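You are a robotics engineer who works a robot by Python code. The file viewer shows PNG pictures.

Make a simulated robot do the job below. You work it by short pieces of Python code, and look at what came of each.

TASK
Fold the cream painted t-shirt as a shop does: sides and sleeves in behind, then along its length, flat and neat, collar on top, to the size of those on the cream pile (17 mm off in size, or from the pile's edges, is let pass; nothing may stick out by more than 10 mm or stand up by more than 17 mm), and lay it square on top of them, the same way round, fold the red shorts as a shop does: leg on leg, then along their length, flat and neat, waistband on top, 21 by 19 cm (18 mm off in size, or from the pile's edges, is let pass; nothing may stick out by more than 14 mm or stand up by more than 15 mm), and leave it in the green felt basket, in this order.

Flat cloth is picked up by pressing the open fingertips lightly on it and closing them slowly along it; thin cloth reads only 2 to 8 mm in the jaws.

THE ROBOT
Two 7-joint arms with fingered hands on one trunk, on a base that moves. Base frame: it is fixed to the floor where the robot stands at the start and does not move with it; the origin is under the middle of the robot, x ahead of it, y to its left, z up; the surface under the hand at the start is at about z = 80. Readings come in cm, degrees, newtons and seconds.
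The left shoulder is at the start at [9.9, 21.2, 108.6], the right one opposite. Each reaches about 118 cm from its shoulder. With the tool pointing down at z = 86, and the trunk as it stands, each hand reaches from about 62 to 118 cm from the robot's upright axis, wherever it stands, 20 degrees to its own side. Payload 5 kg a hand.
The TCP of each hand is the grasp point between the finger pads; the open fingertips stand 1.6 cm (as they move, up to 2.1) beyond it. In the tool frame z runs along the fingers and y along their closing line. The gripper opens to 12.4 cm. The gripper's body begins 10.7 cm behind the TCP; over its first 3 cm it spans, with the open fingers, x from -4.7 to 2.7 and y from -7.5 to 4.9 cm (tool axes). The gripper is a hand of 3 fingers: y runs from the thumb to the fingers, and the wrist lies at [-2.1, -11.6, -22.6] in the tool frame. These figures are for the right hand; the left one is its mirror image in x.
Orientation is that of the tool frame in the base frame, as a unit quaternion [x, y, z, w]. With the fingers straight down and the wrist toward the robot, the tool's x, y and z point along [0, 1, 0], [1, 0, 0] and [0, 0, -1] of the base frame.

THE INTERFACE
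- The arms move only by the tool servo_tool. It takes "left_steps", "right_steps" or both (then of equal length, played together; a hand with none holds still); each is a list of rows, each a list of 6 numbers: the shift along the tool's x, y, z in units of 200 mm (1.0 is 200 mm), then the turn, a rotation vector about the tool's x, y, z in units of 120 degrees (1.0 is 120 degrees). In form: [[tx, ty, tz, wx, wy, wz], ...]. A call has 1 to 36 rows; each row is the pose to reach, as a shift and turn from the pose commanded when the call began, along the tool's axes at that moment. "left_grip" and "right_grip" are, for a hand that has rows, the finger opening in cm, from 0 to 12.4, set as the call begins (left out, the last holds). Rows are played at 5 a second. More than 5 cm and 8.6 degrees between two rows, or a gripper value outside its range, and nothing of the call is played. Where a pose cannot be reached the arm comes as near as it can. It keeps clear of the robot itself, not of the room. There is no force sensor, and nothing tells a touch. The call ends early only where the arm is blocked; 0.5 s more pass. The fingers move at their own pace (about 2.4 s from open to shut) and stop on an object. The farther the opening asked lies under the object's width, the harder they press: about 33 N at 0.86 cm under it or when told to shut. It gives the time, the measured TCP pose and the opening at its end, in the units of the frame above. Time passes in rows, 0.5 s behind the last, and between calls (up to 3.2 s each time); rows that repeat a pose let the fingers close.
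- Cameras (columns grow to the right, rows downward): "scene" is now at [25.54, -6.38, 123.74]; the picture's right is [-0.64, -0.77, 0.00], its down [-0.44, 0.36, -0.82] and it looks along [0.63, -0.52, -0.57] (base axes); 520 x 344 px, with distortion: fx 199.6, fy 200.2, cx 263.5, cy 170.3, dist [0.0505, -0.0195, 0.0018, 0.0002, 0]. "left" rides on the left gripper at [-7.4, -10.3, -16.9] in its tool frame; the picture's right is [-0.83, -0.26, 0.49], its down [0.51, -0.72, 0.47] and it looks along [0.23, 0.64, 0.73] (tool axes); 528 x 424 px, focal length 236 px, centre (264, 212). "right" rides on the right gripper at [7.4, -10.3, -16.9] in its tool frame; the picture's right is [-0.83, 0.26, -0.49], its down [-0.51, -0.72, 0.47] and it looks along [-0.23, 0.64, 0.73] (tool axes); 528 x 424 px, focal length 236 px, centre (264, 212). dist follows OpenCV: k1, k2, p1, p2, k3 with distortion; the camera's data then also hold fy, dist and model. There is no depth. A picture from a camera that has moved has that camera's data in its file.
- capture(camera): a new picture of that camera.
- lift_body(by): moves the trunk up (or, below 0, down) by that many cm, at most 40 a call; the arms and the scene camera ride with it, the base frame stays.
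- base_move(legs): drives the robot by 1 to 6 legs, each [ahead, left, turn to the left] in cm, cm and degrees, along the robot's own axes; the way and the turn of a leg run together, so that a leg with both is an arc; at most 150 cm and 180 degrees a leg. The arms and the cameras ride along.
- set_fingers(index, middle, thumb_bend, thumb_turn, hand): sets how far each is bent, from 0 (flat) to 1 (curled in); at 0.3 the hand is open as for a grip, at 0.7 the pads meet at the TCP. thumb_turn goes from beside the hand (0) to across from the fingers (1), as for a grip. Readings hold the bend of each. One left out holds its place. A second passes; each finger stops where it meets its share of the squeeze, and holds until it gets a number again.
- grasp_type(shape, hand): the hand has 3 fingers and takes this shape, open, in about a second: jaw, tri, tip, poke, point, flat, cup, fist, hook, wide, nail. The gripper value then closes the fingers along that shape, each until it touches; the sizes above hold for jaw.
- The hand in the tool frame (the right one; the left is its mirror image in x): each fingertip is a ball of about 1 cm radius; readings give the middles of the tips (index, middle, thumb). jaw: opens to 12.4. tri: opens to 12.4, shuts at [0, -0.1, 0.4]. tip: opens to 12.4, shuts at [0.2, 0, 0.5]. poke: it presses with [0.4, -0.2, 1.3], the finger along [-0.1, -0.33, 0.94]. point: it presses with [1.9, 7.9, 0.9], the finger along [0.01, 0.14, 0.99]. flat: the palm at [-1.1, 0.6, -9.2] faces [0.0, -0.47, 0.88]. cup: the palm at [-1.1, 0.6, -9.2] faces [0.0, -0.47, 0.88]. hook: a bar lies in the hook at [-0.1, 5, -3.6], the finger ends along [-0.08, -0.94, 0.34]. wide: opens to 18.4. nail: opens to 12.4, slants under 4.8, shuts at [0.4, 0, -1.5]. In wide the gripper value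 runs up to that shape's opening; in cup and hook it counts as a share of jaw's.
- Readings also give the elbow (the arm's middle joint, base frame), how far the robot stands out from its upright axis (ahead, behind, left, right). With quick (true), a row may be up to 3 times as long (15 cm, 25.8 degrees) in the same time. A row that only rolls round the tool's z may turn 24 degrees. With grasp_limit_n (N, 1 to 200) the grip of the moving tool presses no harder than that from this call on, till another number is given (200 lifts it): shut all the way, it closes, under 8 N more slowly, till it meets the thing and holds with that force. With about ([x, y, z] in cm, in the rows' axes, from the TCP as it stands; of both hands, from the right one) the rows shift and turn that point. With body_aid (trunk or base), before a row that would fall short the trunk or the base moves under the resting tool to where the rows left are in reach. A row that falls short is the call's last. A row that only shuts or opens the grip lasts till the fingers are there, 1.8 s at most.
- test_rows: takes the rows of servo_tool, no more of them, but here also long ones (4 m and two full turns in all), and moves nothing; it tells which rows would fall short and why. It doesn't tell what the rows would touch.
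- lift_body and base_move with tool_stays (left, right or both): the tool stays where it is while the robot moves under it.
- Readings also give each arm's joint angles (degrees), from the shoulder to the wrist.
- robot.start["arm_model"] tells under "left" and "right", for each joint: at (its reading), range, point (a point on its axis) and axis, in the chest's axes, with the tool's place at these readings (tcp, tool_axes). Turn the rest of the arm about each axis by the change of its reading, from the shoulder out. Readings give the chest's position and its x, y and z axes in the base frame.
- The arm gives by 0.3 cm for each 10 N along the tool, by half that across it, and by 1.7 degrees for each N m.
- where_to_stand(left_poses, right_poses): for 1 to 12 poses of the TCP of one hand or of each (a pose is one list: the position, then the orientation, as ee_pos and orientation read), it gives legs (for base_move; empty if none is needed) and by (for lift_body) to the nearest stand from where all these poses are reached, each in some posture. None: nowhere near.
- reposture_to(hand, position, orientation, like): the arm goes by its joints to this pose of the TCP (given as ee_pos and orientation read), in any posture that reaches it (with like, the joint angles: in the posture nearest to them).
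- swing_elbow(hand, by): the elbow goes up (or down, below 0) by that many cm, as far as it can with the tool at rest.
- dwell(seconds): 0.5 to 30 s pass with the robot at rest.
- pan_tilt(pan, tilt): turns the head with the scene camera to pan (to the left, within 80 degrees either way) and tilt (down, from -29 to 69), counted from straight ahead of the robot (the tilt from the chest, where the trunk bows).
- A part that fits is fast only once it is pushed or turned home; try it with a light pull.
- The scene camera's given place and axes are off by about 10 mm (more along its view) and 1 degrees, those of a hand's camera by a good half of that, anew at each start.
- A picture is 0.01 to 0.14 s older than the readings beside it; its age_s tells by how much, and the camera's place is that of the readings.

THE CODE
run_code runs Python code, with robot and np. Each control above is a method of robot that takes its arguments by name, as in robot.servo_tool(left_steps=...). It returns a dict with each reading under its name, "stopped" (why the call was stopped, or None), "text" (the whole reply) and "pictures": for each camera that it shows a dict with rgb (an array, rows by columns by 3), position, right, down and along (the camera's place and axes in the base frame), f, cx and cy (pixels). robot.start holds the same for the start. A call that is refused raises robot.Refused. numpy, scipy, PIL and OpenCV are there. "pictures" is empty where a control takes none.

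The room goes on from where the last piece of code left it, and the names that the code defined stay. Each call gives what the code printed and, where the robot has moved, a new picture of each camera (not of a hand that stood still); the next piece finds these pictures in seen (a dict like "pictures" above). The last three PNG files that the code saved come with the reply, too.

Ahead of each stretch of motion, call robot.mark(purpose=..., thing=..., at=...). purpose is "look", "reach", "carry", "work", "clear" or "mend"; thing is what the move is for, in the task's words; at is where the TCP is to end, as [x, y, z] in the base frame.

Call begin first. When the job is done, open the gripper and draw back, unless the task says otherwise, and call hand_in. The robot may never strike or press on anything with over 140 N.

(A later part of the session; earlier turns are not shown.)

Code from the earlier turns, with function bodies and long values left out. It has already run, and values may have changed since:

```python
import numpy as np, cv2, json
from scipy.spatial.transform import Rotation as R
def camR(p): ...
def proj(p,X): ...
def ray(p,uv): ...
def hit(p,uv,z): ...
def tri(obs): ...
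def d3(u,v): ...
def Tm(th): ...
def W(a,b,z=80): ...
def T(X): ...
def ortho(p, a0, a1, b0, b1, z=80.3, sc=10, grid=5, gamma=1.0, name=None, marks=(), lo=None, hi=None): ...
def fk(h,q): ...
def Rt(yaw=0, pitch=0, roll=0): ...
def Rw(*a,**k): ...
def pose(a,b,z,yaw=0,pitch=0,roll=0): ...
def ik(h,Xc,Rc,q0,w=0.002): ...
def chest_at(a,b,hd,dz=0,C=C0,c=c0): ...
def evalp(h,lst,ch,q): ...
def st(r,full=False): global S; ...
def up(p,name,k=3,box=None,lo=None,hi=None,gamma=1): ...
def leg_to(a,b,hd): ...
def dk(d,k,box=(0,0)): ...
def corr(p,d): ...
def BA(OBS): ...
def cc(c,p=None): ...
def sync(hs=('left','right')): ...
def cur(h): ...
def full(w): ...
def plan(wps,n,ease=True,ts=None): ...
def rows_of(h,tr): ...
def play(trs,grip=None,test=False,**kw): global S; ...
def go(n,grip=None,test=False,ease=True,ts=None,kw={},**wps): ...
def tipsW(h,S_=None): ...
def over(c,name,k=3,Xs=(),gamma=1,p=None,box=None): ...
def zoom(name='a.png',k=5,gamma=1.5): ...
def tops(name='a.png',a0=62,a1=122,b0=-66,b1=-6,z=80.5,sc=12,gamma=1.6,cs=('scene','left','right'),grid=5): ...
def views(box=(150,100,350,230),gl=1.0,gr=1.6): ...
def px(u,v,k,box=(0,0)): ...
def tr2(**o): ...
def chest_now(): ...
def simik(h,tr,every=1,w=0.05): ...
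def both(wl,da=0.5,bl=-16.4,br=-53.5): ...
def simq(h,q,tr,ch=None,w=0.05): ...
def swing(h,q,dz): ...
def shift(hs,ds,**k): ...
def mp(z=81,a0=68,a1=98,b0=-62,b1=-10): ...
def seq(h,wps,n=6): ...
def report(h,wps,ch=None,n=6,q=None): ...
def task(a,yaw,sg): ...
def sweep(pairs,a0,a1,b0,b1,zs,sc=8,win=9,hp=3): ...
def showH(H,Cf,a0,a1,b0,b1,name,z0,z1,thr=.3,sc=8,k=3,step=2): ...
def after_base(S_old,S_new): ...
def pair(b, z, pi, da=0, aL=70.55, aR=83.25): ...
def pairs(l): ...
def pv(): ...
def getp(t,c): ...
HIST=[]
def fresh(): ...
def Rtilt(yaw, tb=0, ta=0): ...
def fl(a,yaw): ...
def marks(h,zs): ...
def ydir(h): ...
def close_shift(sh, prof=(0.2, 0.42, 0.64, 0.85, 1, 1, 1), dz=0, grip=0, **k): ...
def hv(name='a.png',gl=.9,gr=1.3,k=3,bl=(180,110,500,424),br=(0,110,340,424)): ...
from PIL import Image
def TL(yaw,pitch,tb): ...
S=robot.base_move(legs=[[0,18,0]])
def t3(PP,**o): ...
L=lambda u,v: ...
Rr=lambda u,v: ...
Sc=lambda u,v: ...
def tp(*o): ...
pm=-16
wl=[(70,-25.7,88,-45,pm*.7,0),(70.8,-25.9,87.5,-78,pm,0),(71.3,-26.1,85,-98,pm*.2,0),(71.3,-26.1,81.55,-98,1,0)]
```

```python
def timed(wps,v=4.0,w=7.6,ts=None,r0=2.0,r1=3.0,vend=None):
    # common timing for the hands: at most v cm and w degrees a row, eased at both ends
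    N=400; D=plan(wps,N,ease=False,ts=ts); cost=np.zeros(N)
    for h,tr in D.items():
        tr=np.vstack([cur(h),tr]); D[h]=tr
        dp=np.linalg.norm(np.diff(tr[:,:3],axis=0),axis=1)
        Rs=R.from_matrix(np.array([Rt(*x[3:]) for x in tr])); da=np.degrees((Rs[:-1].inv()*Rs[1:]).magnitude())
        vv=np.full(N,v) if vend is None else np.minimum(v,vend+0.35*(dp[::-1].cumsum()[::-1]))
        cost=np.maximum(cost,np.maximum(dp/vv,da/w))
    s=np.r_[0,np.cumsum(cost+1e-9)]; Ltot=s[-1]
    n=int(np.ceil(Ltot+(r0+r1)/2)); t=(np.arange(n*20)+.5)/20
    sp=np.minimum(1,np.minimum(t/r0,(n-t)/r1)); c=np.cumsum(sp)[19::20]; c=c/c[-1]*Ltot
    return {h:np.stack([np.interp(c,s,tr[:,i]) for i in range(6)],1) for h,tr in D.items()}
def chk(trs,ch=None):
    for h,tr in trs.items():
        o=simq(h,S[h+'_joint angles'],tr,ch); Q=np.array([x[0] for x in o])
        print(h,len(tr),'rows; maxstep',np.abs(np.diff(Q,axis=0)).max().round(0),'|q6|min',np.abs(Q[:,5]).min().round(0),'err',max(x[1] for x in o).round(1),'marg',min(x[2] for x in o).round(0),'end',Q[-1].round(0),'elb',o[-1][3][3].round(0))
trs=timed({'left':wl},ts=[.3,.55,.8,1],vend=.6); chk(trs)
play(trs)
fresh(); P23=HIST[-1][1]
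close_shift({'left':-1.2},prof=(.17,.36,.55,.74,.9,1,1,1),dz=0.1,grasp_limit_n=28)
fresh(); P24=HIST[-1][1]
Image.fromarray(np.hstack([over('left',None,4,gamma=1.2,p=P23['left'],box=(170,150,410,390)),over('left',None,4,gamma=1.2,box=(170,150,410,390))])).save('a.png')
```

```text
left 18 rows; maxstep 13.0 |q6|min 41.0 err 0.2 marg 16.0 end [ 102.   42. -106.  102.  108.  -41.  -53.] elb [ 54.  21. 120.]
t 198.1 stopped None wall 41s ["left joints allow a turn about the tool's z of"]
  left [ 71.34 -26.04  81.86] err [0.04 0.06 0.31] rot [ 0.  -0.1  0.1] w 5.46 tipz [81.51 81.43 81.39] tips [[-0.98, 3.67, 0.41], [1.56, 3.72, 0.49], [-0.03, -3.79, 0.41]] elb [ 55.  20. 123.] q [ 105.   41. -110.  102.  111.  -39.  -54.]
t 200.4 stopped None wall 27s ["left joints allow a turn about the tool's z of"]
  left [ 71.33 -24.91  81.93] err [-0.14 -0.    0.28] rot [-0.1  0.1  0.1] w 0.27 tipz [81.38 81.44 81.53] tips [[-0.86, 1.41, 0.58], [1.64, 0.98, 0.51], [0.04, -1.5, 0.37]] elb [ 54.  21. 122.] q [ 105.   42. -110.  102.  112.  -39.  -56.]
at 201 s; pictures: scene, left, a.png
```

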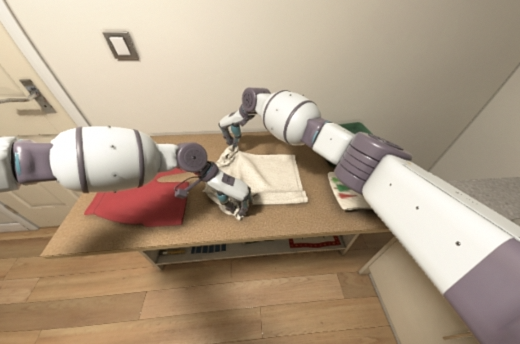

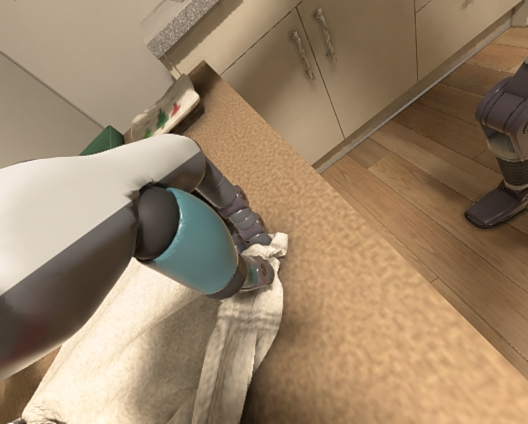

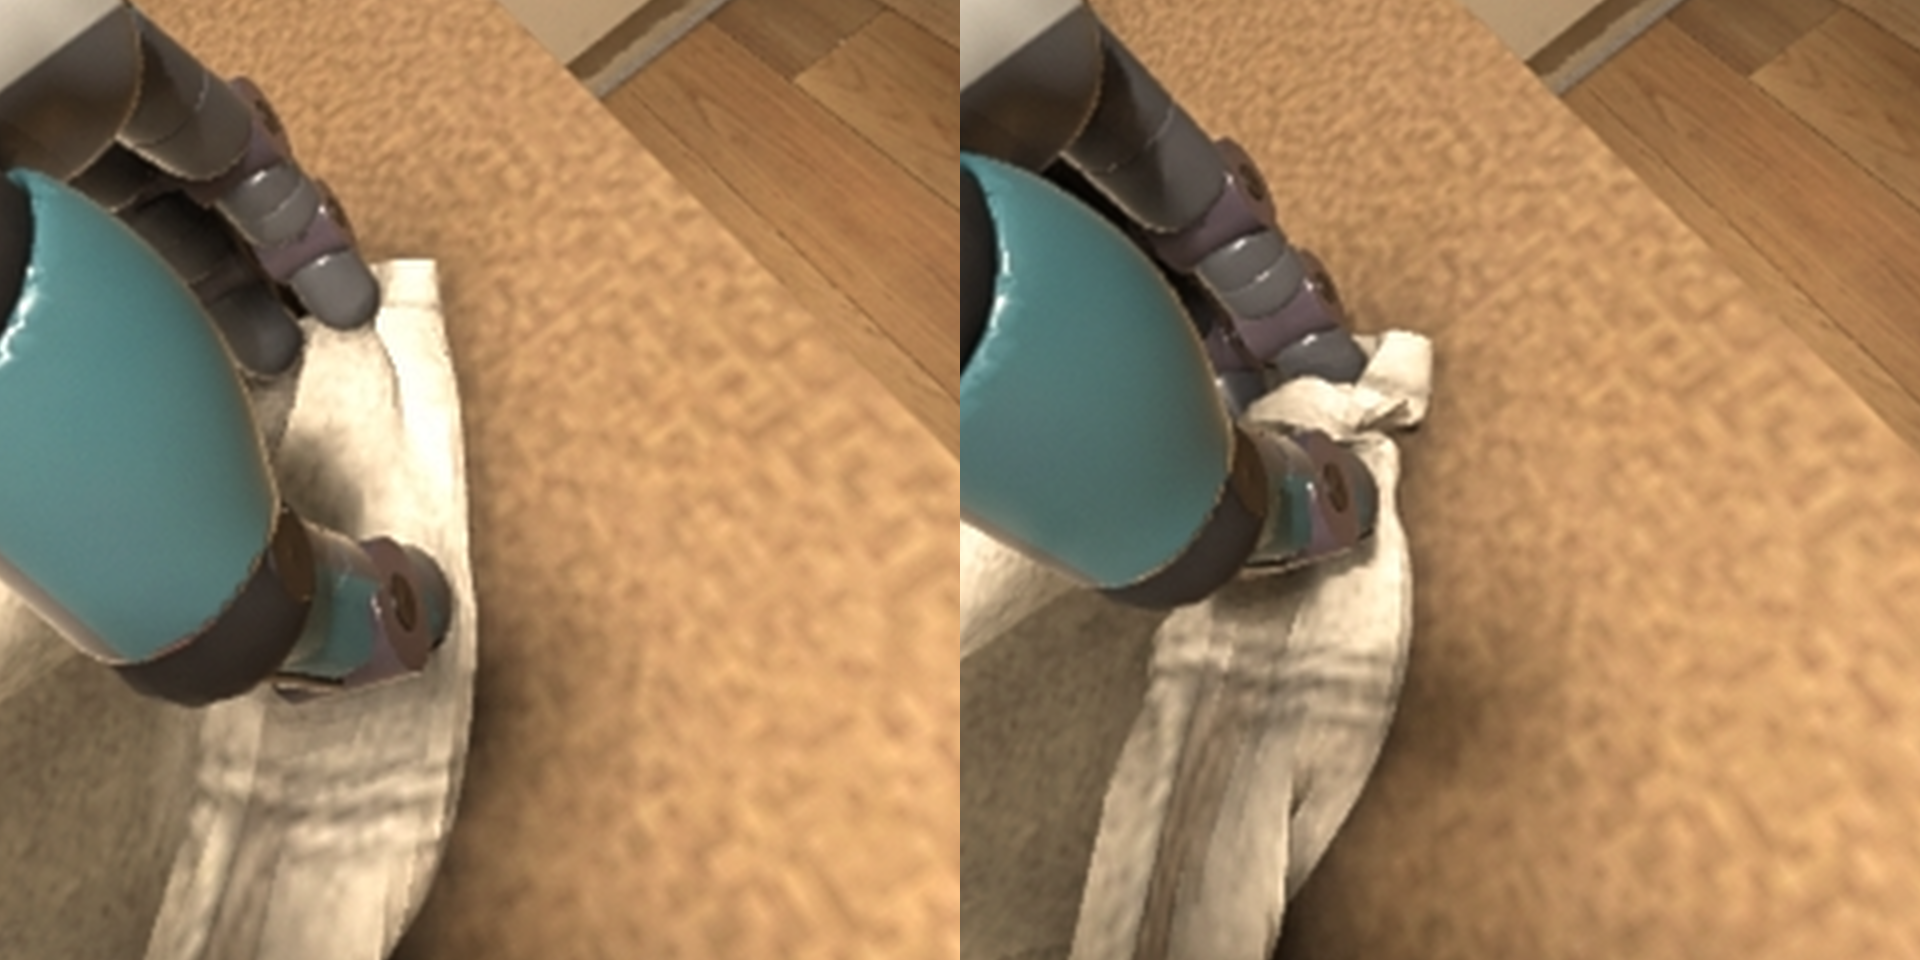

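```python
robot.mark(purpose='mend',thing='cream painted t-shirt',at=[float(x) for x in W(64.5,-20.5,88)])
trs=timed({'left':[(70,-24,85.5,-102,0,0),(66.8,-22,88,-110,-2,0),(64.3,-20.5,88,-116,-3,0)],'right':[(104,-23,86.2,58,0,0),(104,-23,87,58,0,0),(104,-23,87.3,58,0,0)]},v=1.6,ts=[.35,.72,1]); chk(trs)
play(trs)
fresh(); P25=HIST[-1][1]
Image.fromarray(np.hstack([over('left',None,2,gamma=1.4,box=(0,0,470,424)),over('right',None,2,gamma=1.8,box=(0,0,500,424))])).save('a.png')
ortho(cc('scene'),50,112,-62,-4,z=81.3,sc=18,grid=2,gamma=1.6,name='c.png');
```

```text
left 10 rows; maxstep 2.0 |q6|min 40.0 err 0.0 marg 31.0 end [ 110.   48. -109.  113.  112.  -52.  -65.] elb [ 51.  25. 126.]
right 10 rows; maxstep 0.0 |q6|min 54.0 err 0.0 marg 33.0 end [ 91.  11. -68.  50.  79. -55. -28.] elb [ 62. -57. 112.]
t 203.8 stopped None wall 80s ["left joints allow a turn about the tool's z of", "right joints allow a turn about the tool's z of"]
  left [ 64.4  -20.44  88.03] err [0.1  0.06 0.03] rot [-0.2 -0.4 -0.2] w 0.0 tipz [87.52 87.4  87.69] tips [[-0.9, 0.71, 0.48], [1.87, 0.68, 0.58], [0.46, -0.89, 0.38]] elb [ 52.  25. 126.] q [ 111.   48. -110.  113.  113.  -52.  -65.]
  right [104.15 -23.07  87.31] err [ 0.15 -0.07  0.01] rot [-0.1 -0.1  0. ] w 0.01 tipz [86.84 86.95 87.01] tips [[0.97, 0.31, 0.47], [-1.49, 0.4, 0.36], [-0.21, -0.89, 0.3]] elb [ 62. -57. 112.] q [ 92.  11. -69.  50.  80. -55. -28.]
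at 204 s; pictures: scene, right, left, a.png, c.png
```

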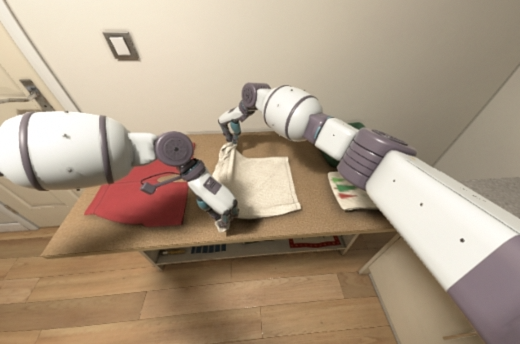

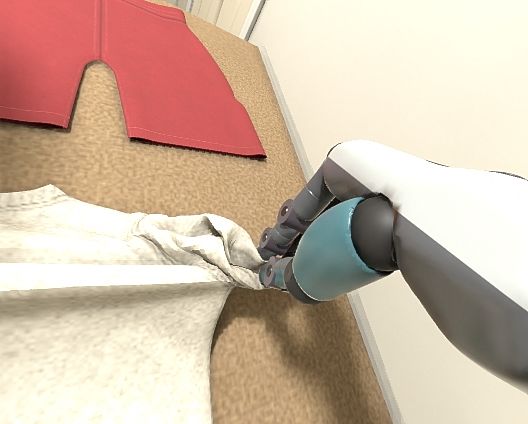

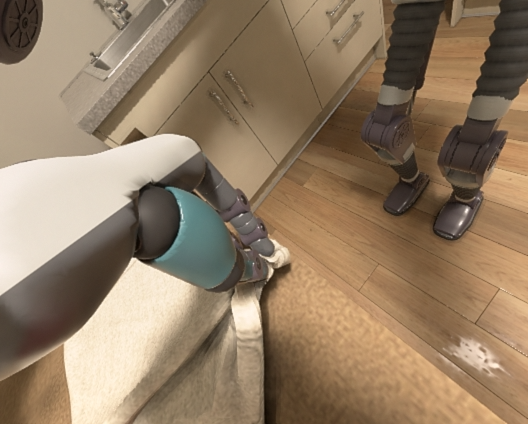

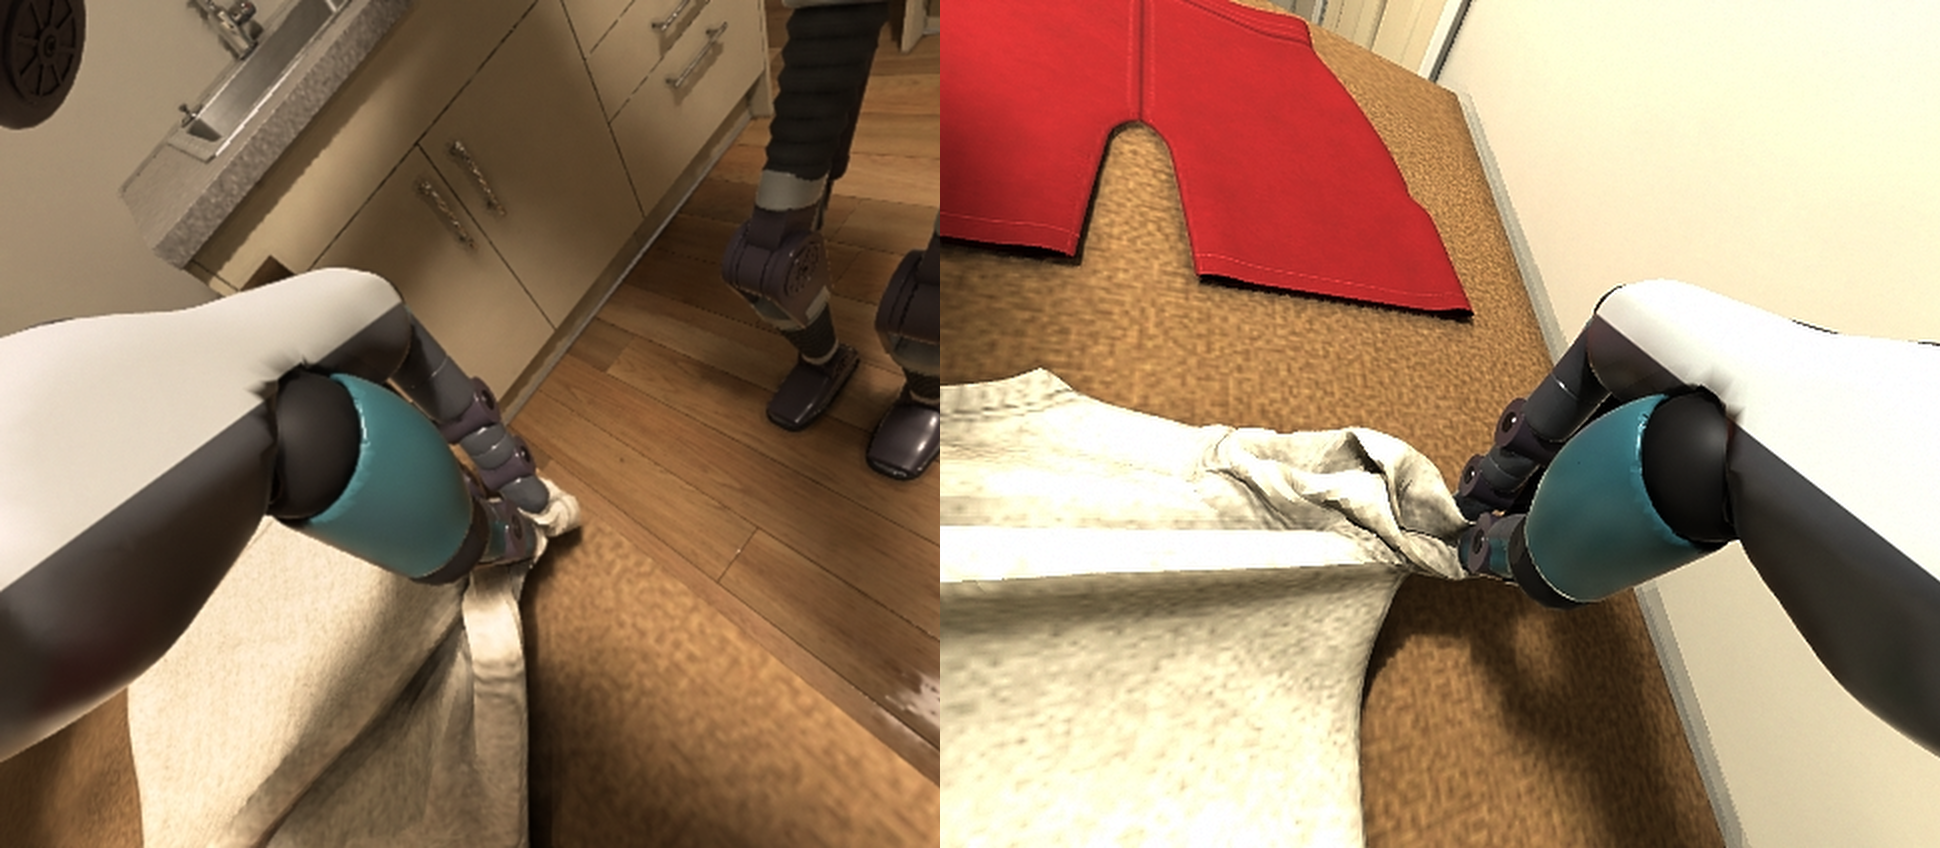

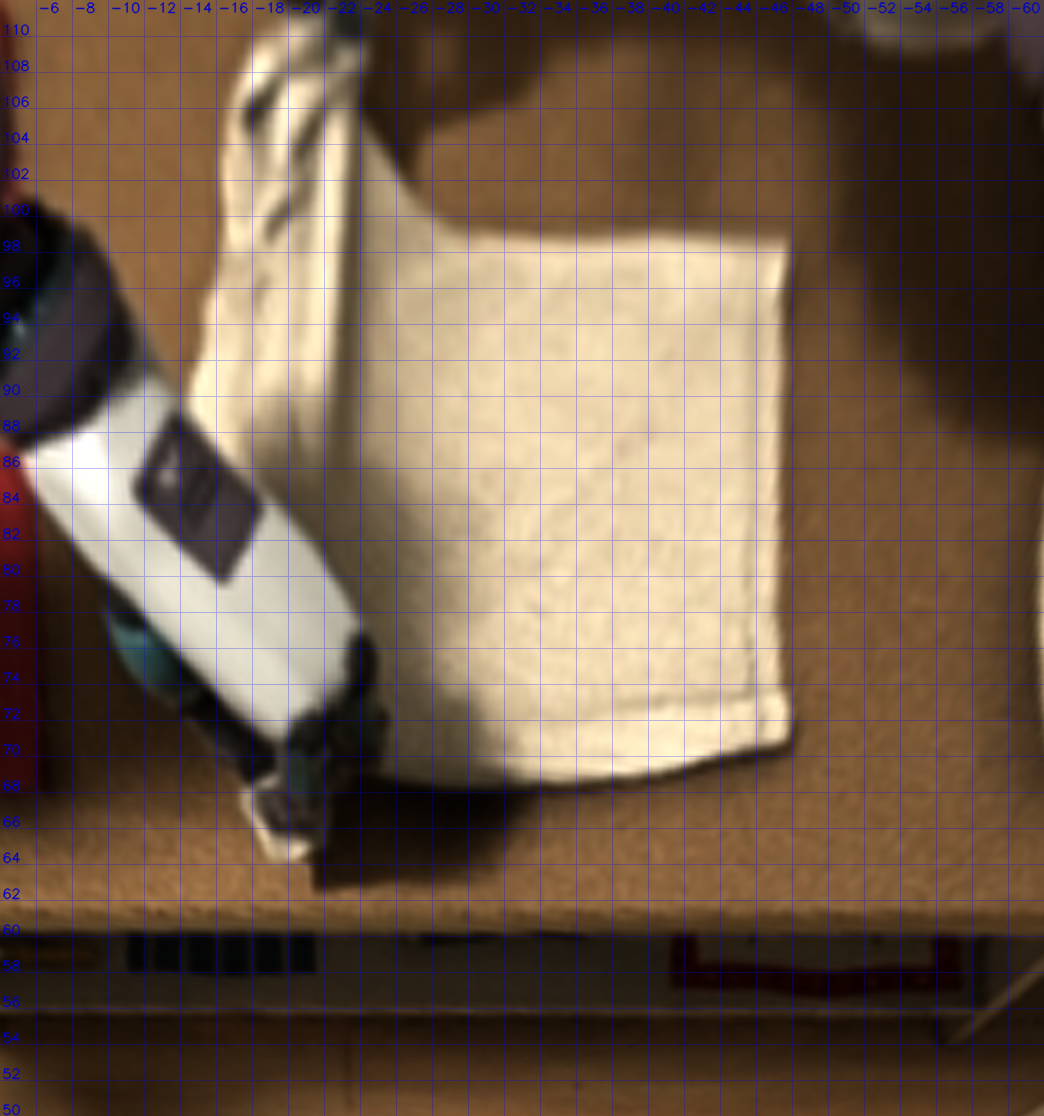

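```python
robot.mark(purpose='mend',thing='cream painted t-shirt',at=[float(x) for x in W(68,-21.5,83.3)])
trs=timed({'left':[(66.3,-21.2,86,-116,-3,0),(68,-21.5,83.3,-116,-3,0)],'right':[(105.8,-25,85.6,58,0,0),(107.3,-26.5,83.6,58,0,0)]},v=1.4,ts=[.5,1]); chk(trs)
play(trs)
fresh(); P26=HIST[-1][1]
robot.mark(purpose='clear',thing='cream painted t-shirt',at=[float(x) for x in W(67,-24,92)])
trs=plan({'left':[(68,-21.5,83.5,-116,-3,0),(67.2,-21.7,86,-116,-3,0),(67.5,-25,92,-105,-8,0)],'right':[(107.3,-26.5,83.8,58,0,0),(107.8,-26.8,86.5,58,0,0),(105,-31,92.5,55,0,0)]},9,ts=[.2,.55,1]); chk(trs)
play(trs,grip=4.0)
fresh(); P27=HIST[-1][1]
Image.fromarray(np.hstack([over('left',None,2,gamma=1.4,box=(0,0,470,424)),over('right',None,2,gamma=1.8,box=(0,0,500,424))])).save('a.png')
ortho(cc('scene'),56,118,-62,-4,z=81.0,sc=18,grid=2,gamma=1.6,name='c.png');
```

```text
left 8 rows; maxstep 2.0 |q6|min 51.0 err 0.0 marg 31.0 end [ 106.   44. -109.  105.  113.  -51.  -70.] elb [ 53.  22. 123.]
right 8 rows; maxstep 3.0 |q6|min 54.0 err 0.1 marg 30.0 end [ 91.   7. -66.  36.  84. -54. -41.] elb [ 62. -54. 112.]
t 206.0 stopped None wall 40s ["left joints allow a turn about the tool's z of", "right joints allow a turn about the tool's z of"]
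  left [ 68.08 -21.3   83.35] err [0.08 0.2  0.05] rot [-0.2 -0.4 -0.2] w 0.0 tipz [82.84 82.72 83.01] tips [[-0.9, 0.71, 0.48], [1.87, 0.68, 0.58], [0.46, -0.89, 0.38]] elb [ 53.  22. 123.] q [ 106.   44. -109.  105.  114.  -52.  -70.]
  right [107.43 -26.62  83.56] err [ 0.13 -0.12 -0.04] rot [-0.1 -0.1  0. ] w 0.01 tipz [83.09 83.2  83.26] tips [[0.97, 0.31, 0.47], [-1.49, 0.4, 0.36], [-0.21, -0.89, 0.3]] elb [ 62. -53. 112.] q [ 91.   7. -66.  35.  84. -54. -42.]
left 9 rows; maxstep 8.0 |q6|min 50.0 err 0.1 marg 31.0 end [ 116.   42. -110.  113.  106.  -50.  -45.] elb [ 55.  21. 130.]
right 9 rows; maxstep 6.0 |q6|min 54.0 err 0.1 marg 30.0 end [ 93.  19. -67.  56.  81. -59. -26.] elb [ 61. -63. 114.]
t 209.1 stopped None wall 30s ["left joints allow a turn about the tool's z of", "right joints allow a turn about the tool's z of"]
  left [ 67.51 -24.88  92.14] err [0.01 0.12 0.14] rot [ 0.1 -0.2  0.2] w 4.13 tipz [91.26 91.21 92.3 ] tips [[-0.81, 3.05, 0.46], [1.58, 2.95, 0.51], [-0.01, -3.04, 0.27]] elb [ 55.  21. 130.] q [ 117.   42. -111.  113.  107.  -49.  -45.]
  right [104.95 -31.17  92.53] err [-0.05 -0.17  0.03] rot [ 0.3 -0.2 -0.1] w 4.0 tipz [92.04 92.03 92.2 ] tips [[0.75, 2.95, 0.47], [-1.43, 3.03, 0.49], [-0.06, -3.16, 0.35]] elb [ 61. -63. 114.] q [ 93.  18. -67.  56.  80. -59. -26.]
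at 209 s; pictures: scene, right, left, a.png, c.png
```

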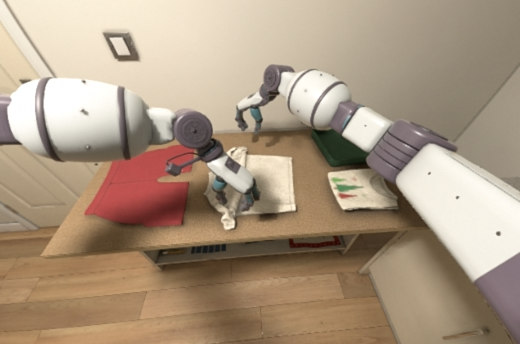

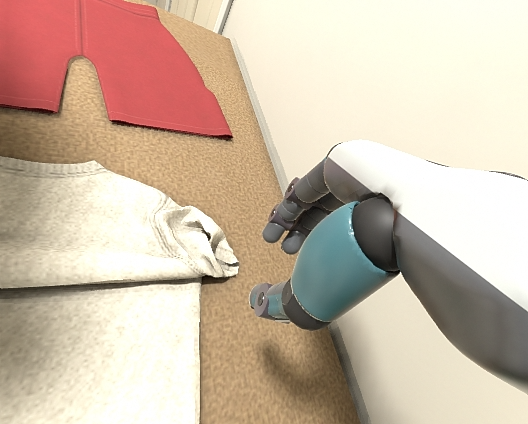

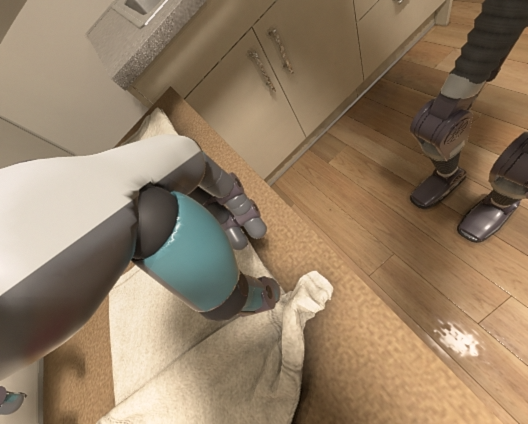

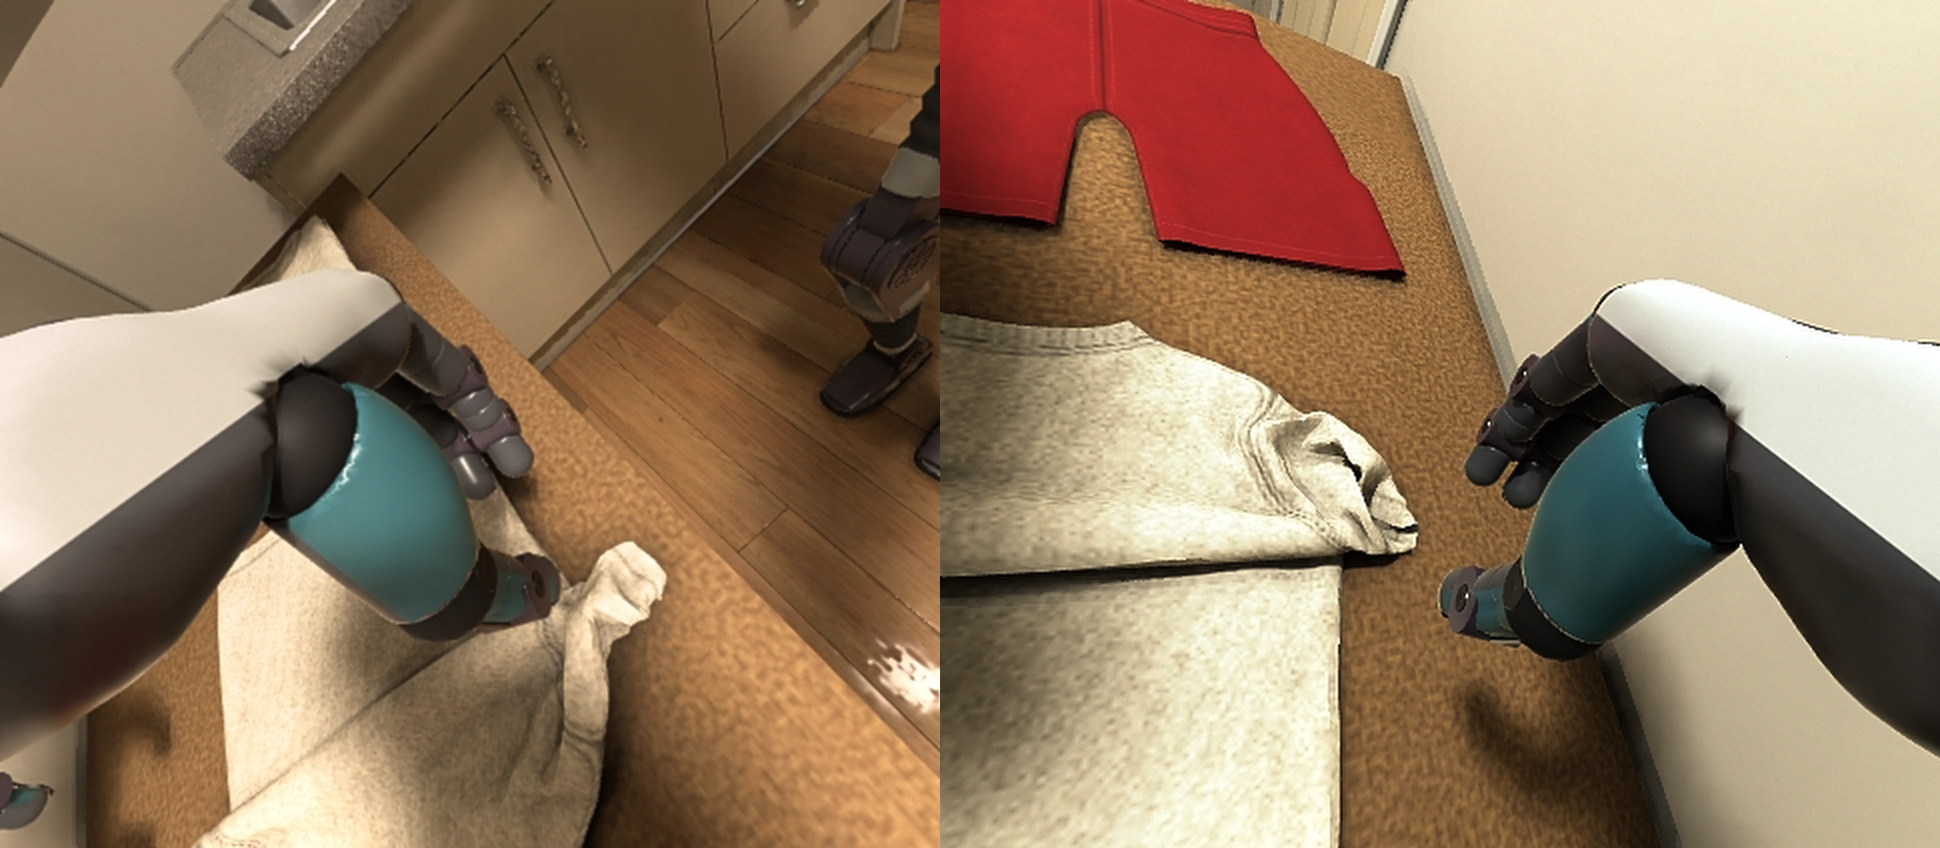

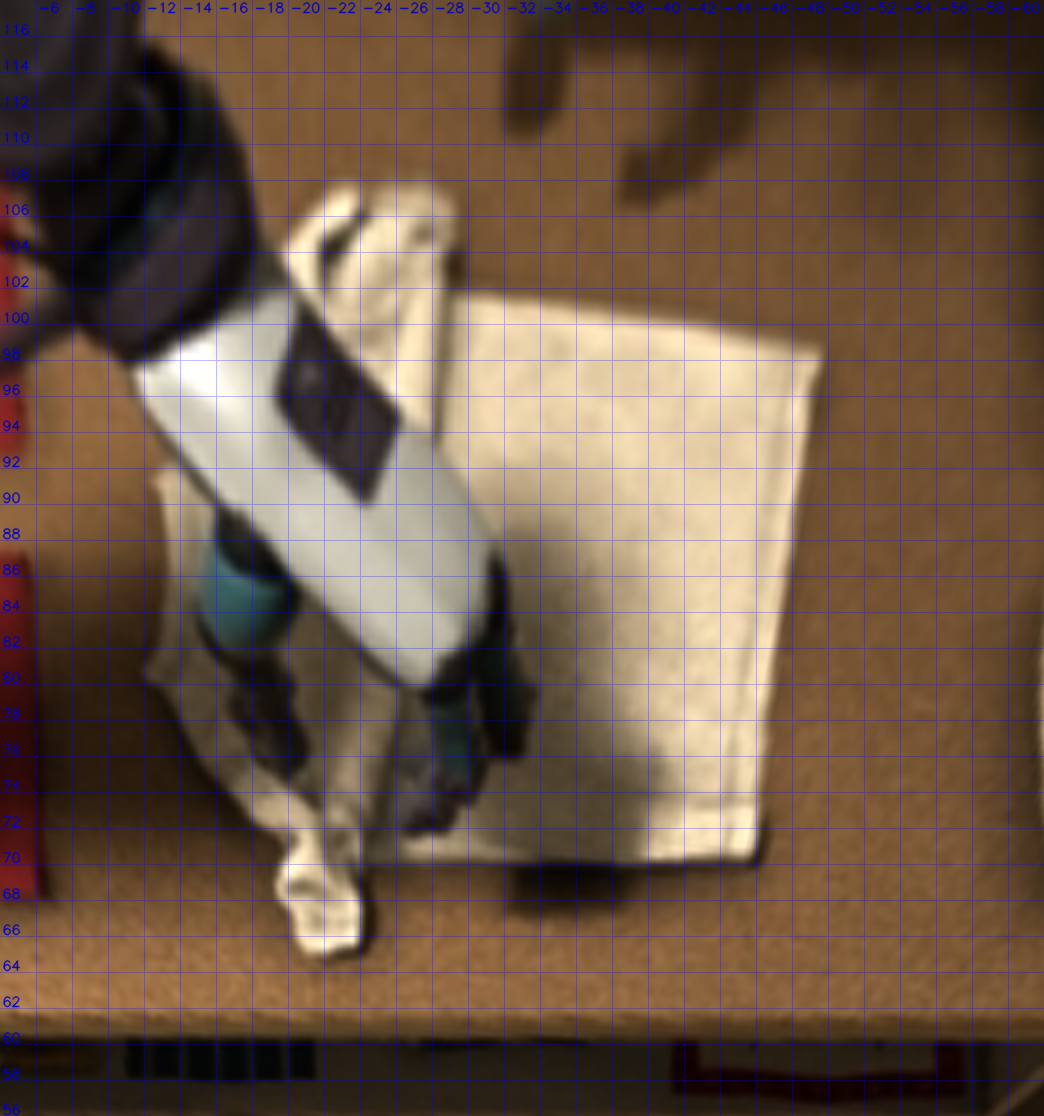

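```python
fresh(); P27=HIST[-1][1]
Image.fromarray(over('right',None,14,gamma=2.0,box=(135,180,255,290))).save('a.png')
Image.fromarray(over('left',None,11,gamma=1.8,box=(235,260,345,400))).save('b.png')
Image.fromarray(np.hstack([over('right',None,7,gamma=2.0,p=P26['right'],box=(150,190,290,320)),over('right',None,7,gamma=2.0,p=P25['right'],box=(130,190,270,320))])).save('c.png')
```

```text
at 209 s; pictures: a.png, b.png, c.png
```

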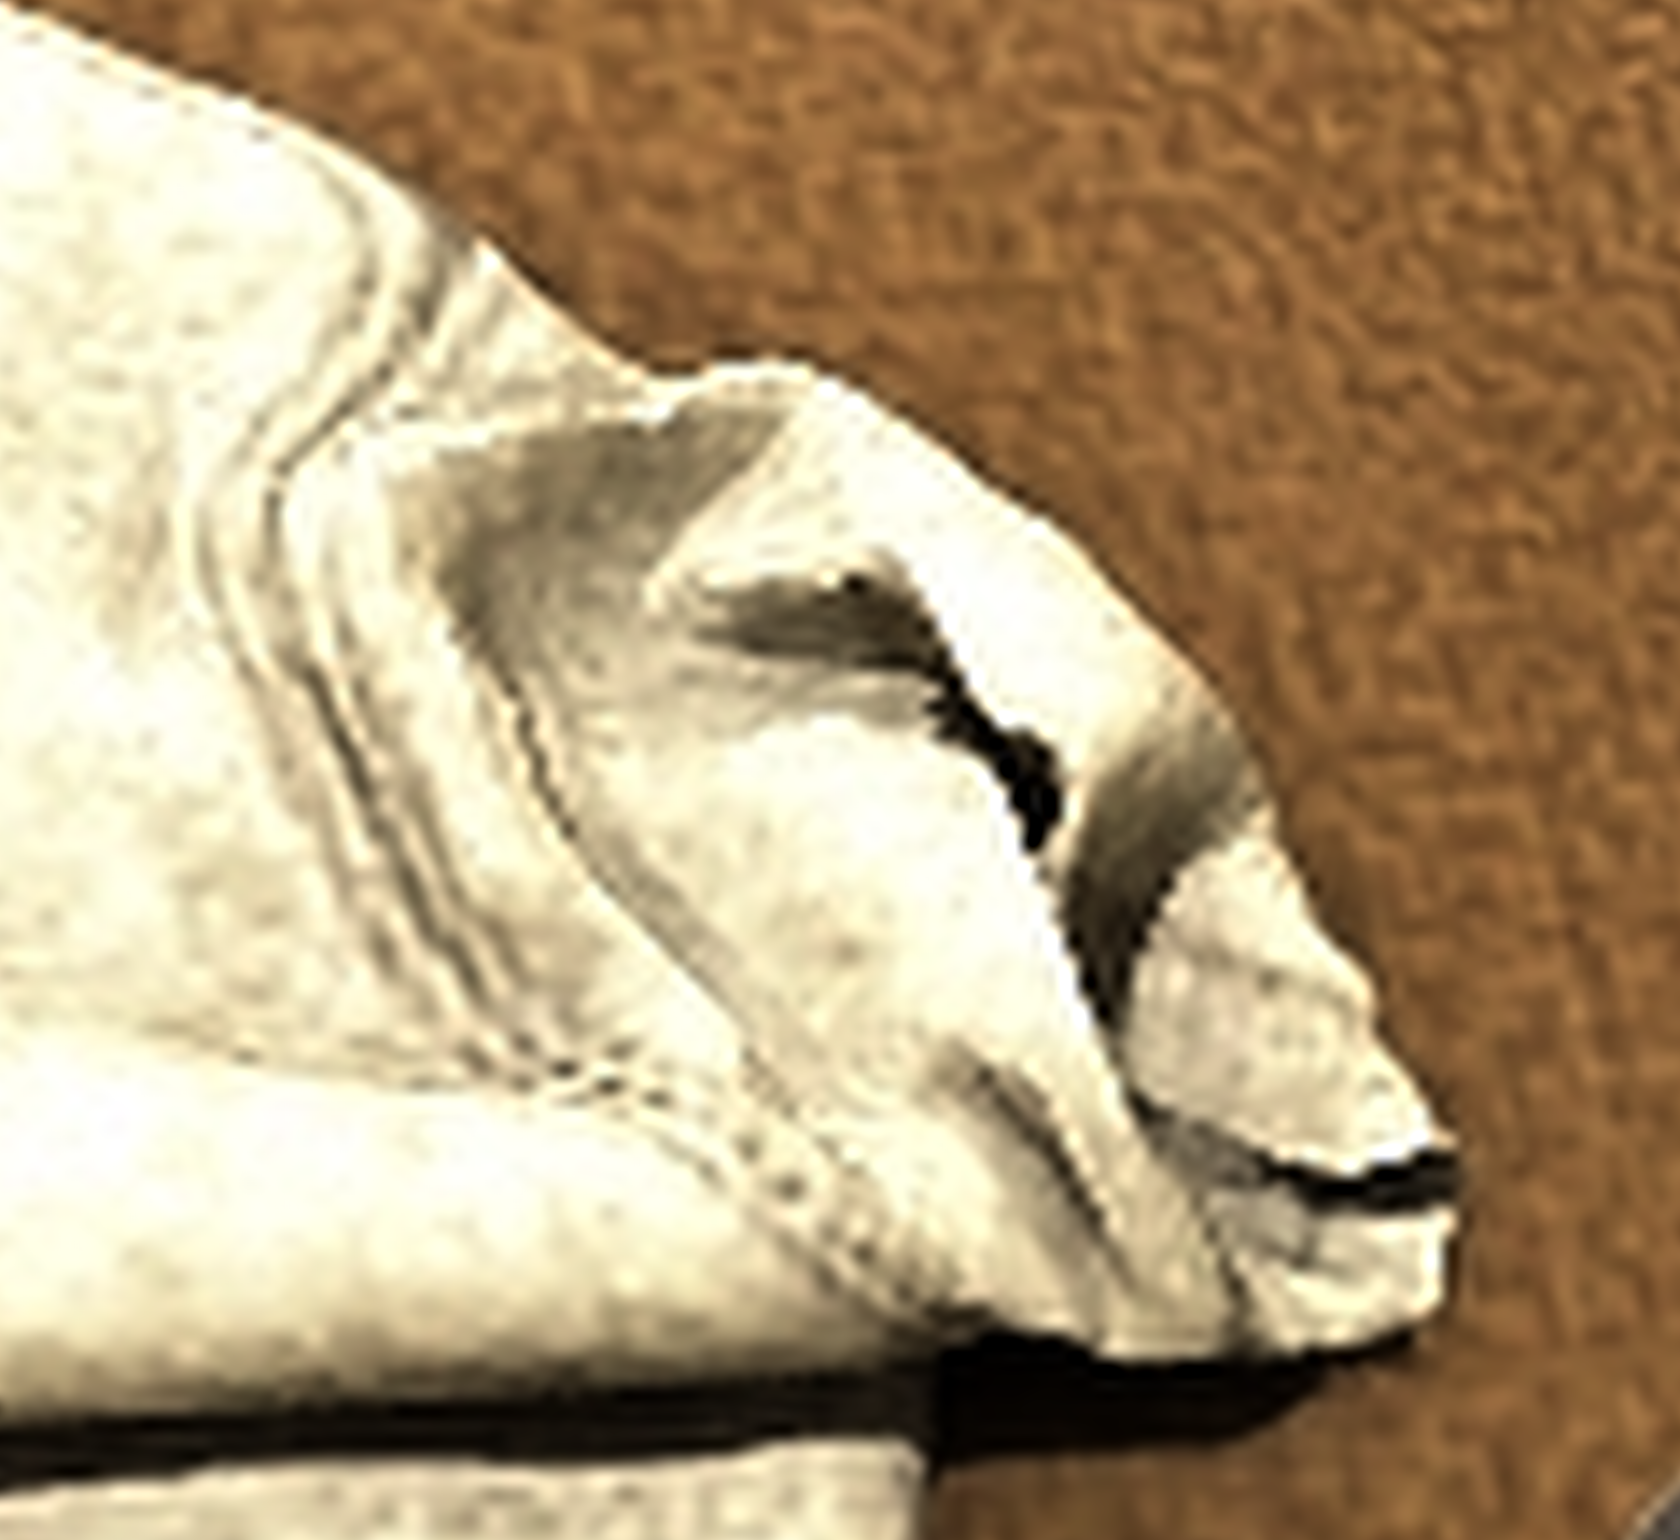

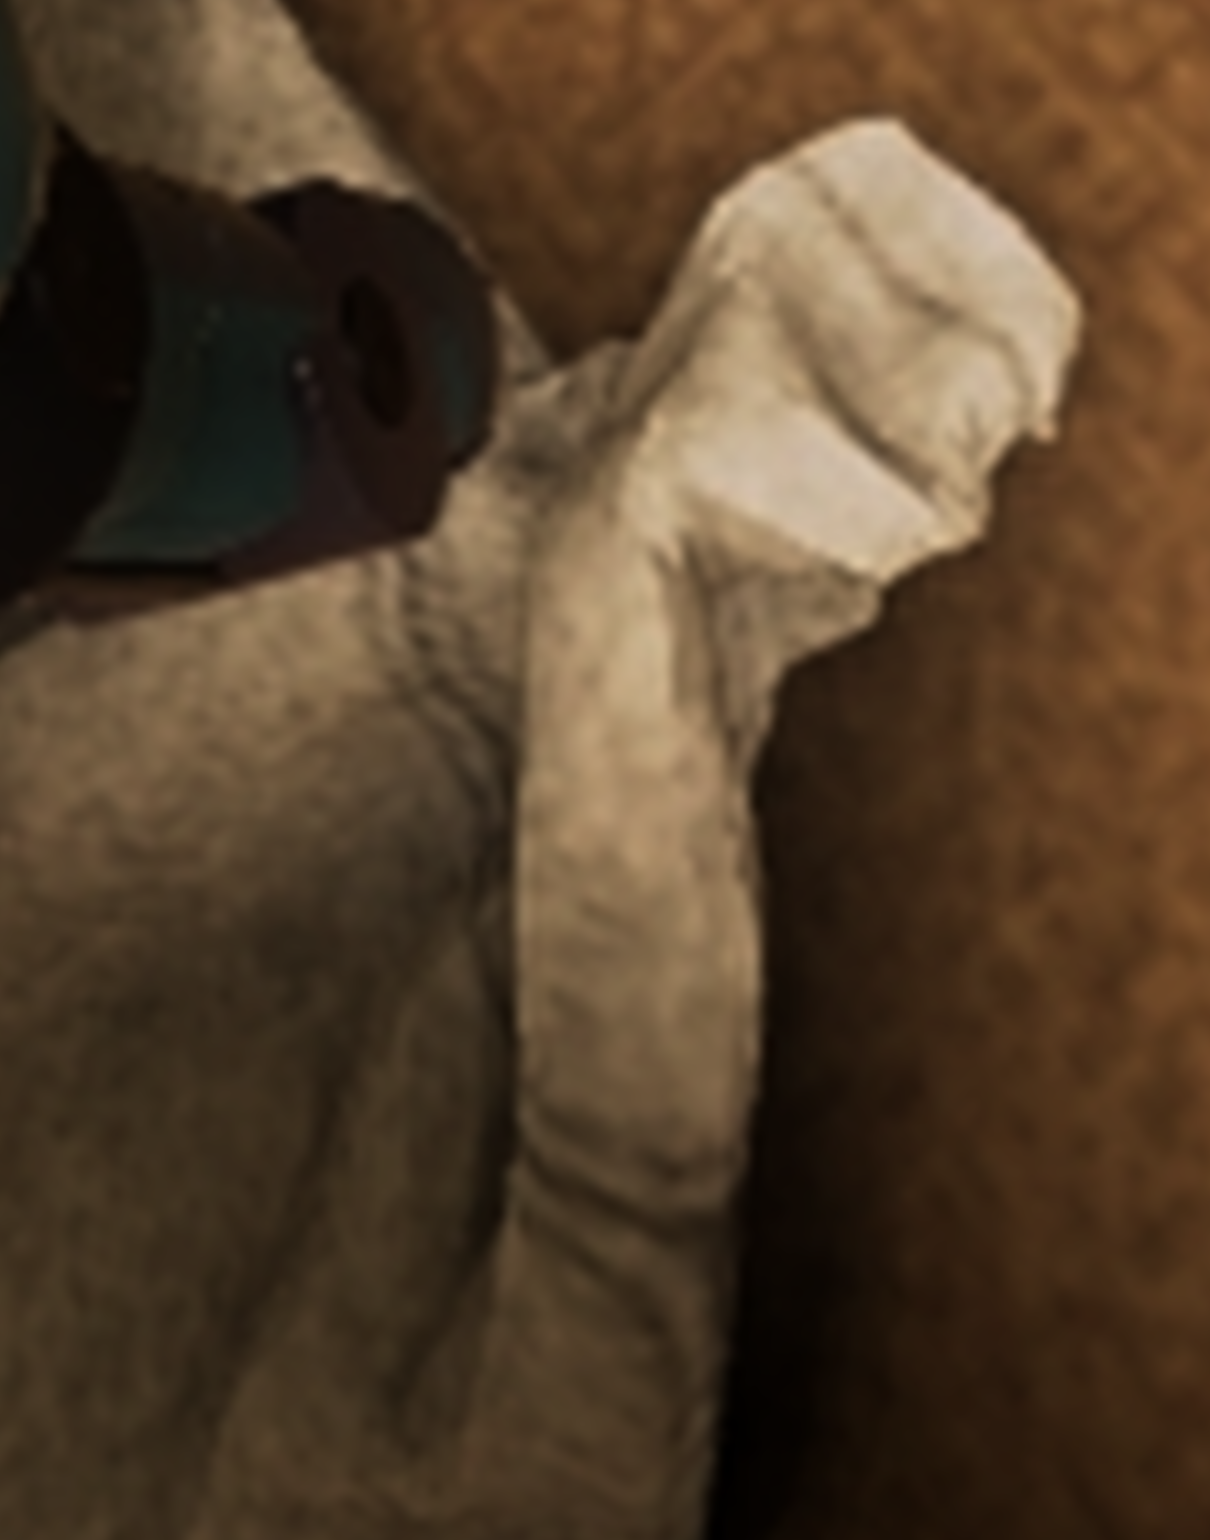

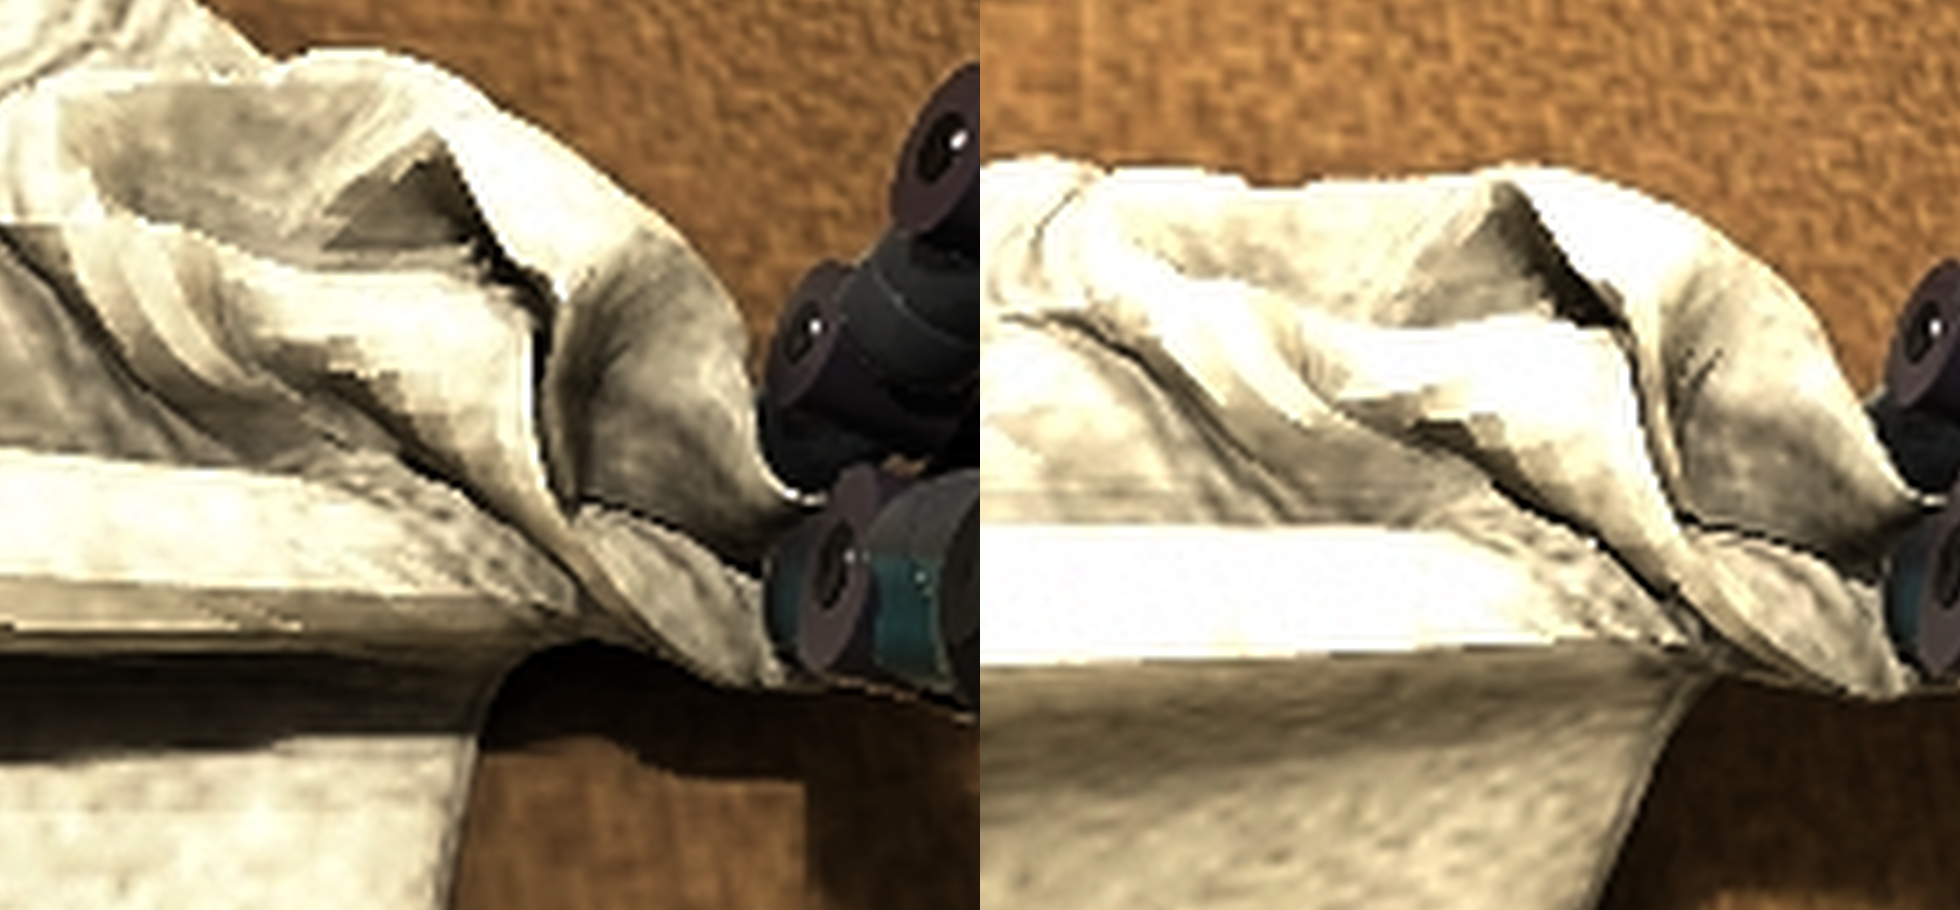

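```python
robot.mark(purpose='mend',thing='cream painted t-shirt',at=[float(x) for x in W(96,-46,81.6)])
trs=timed({'left':[(71,-34,91,-92,-8,0),(74.5,-41.5,86.5,-88,1,0)],'right':[(100,-40,91.5,72,0,0),(96.0,-46.0,86.5,83,0,0)]},v=3.2,ts=[.5,1]); chk(trs)
play(trs,grip={'left':2.0,'right':4.0})
fresh(); P28=HIST[-1][1]
Image.fromarray(np.hstack([over('left',None,2,marks('left',[80.4]),gamma=1.4,box=(30,0,500,424)),over('right',None,2,marks('right',[80.4]),gamma=1.8,box=(0,0,500,424))])).save('a.png')
Image.fromarray(np.hstack([ortho(cc('left'),62,84,-54,-32,z=80.8,sc=40,grid=1,gamma=1.2,marks=[T(x) for x in tipsW('left')]),ortho(cc('right'),84,106,-56,-34,z=80.6,sc=40,grid=1,gamma=1.5,marks=[T(x) for x in tipsW('right')])])).save('b.png')
```

```text
left 9 rows; maxstep 7.0 |q6|min 33.0 err 0.1 marg 31.0 end [ 109.   26. -110.   98.   99.  -33.  -24.] elb [ 61.   9. 125.]
right 9 rows; maxstep 7.0 |q6|min 59.0 err 0.1 marg 42.0 end [ 85.  32. -61.  63.  96. -71. -63.] elb [ 55. -74. 111.]
t 211.4 stopped None wall 4s ["left joints allow a turn about the tool's z of", "right joints allow a turn about the tool's z of"]
  left [ 74.55 -41.5   86.55] err [ 0.05 -0.    0.05] rot [ 0.3 -0.2  0.3] w 2.01 tipz [86.1  86.04 86.23] tips [[-0.86, 1.89, 0.48], [1.56, 2.05, 0.53], [-0.01, -2.11, 0.29]] elb [ 61.   9. 125.] q [ 109.   25. -110.   98.  100.  -34.  -25.]
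  right [ 96.08 -46.22  86.58] err [ 0.08 -0.22  0.08] rot [ 0.  -0.4 -0. ] w 4.0 tipz [86.1  86.1  86.23] tips [[0.75, 2.95, 0.47], [-1.43, 3.03, 0.49], [-0.06, -3.16, 0.35]] elb [ 55. -74. 110.] q [ 85.  32. -62.  63.  96. -71. -64.]
at 211 s; pictures: scene, right, left, a.png, b.png
```

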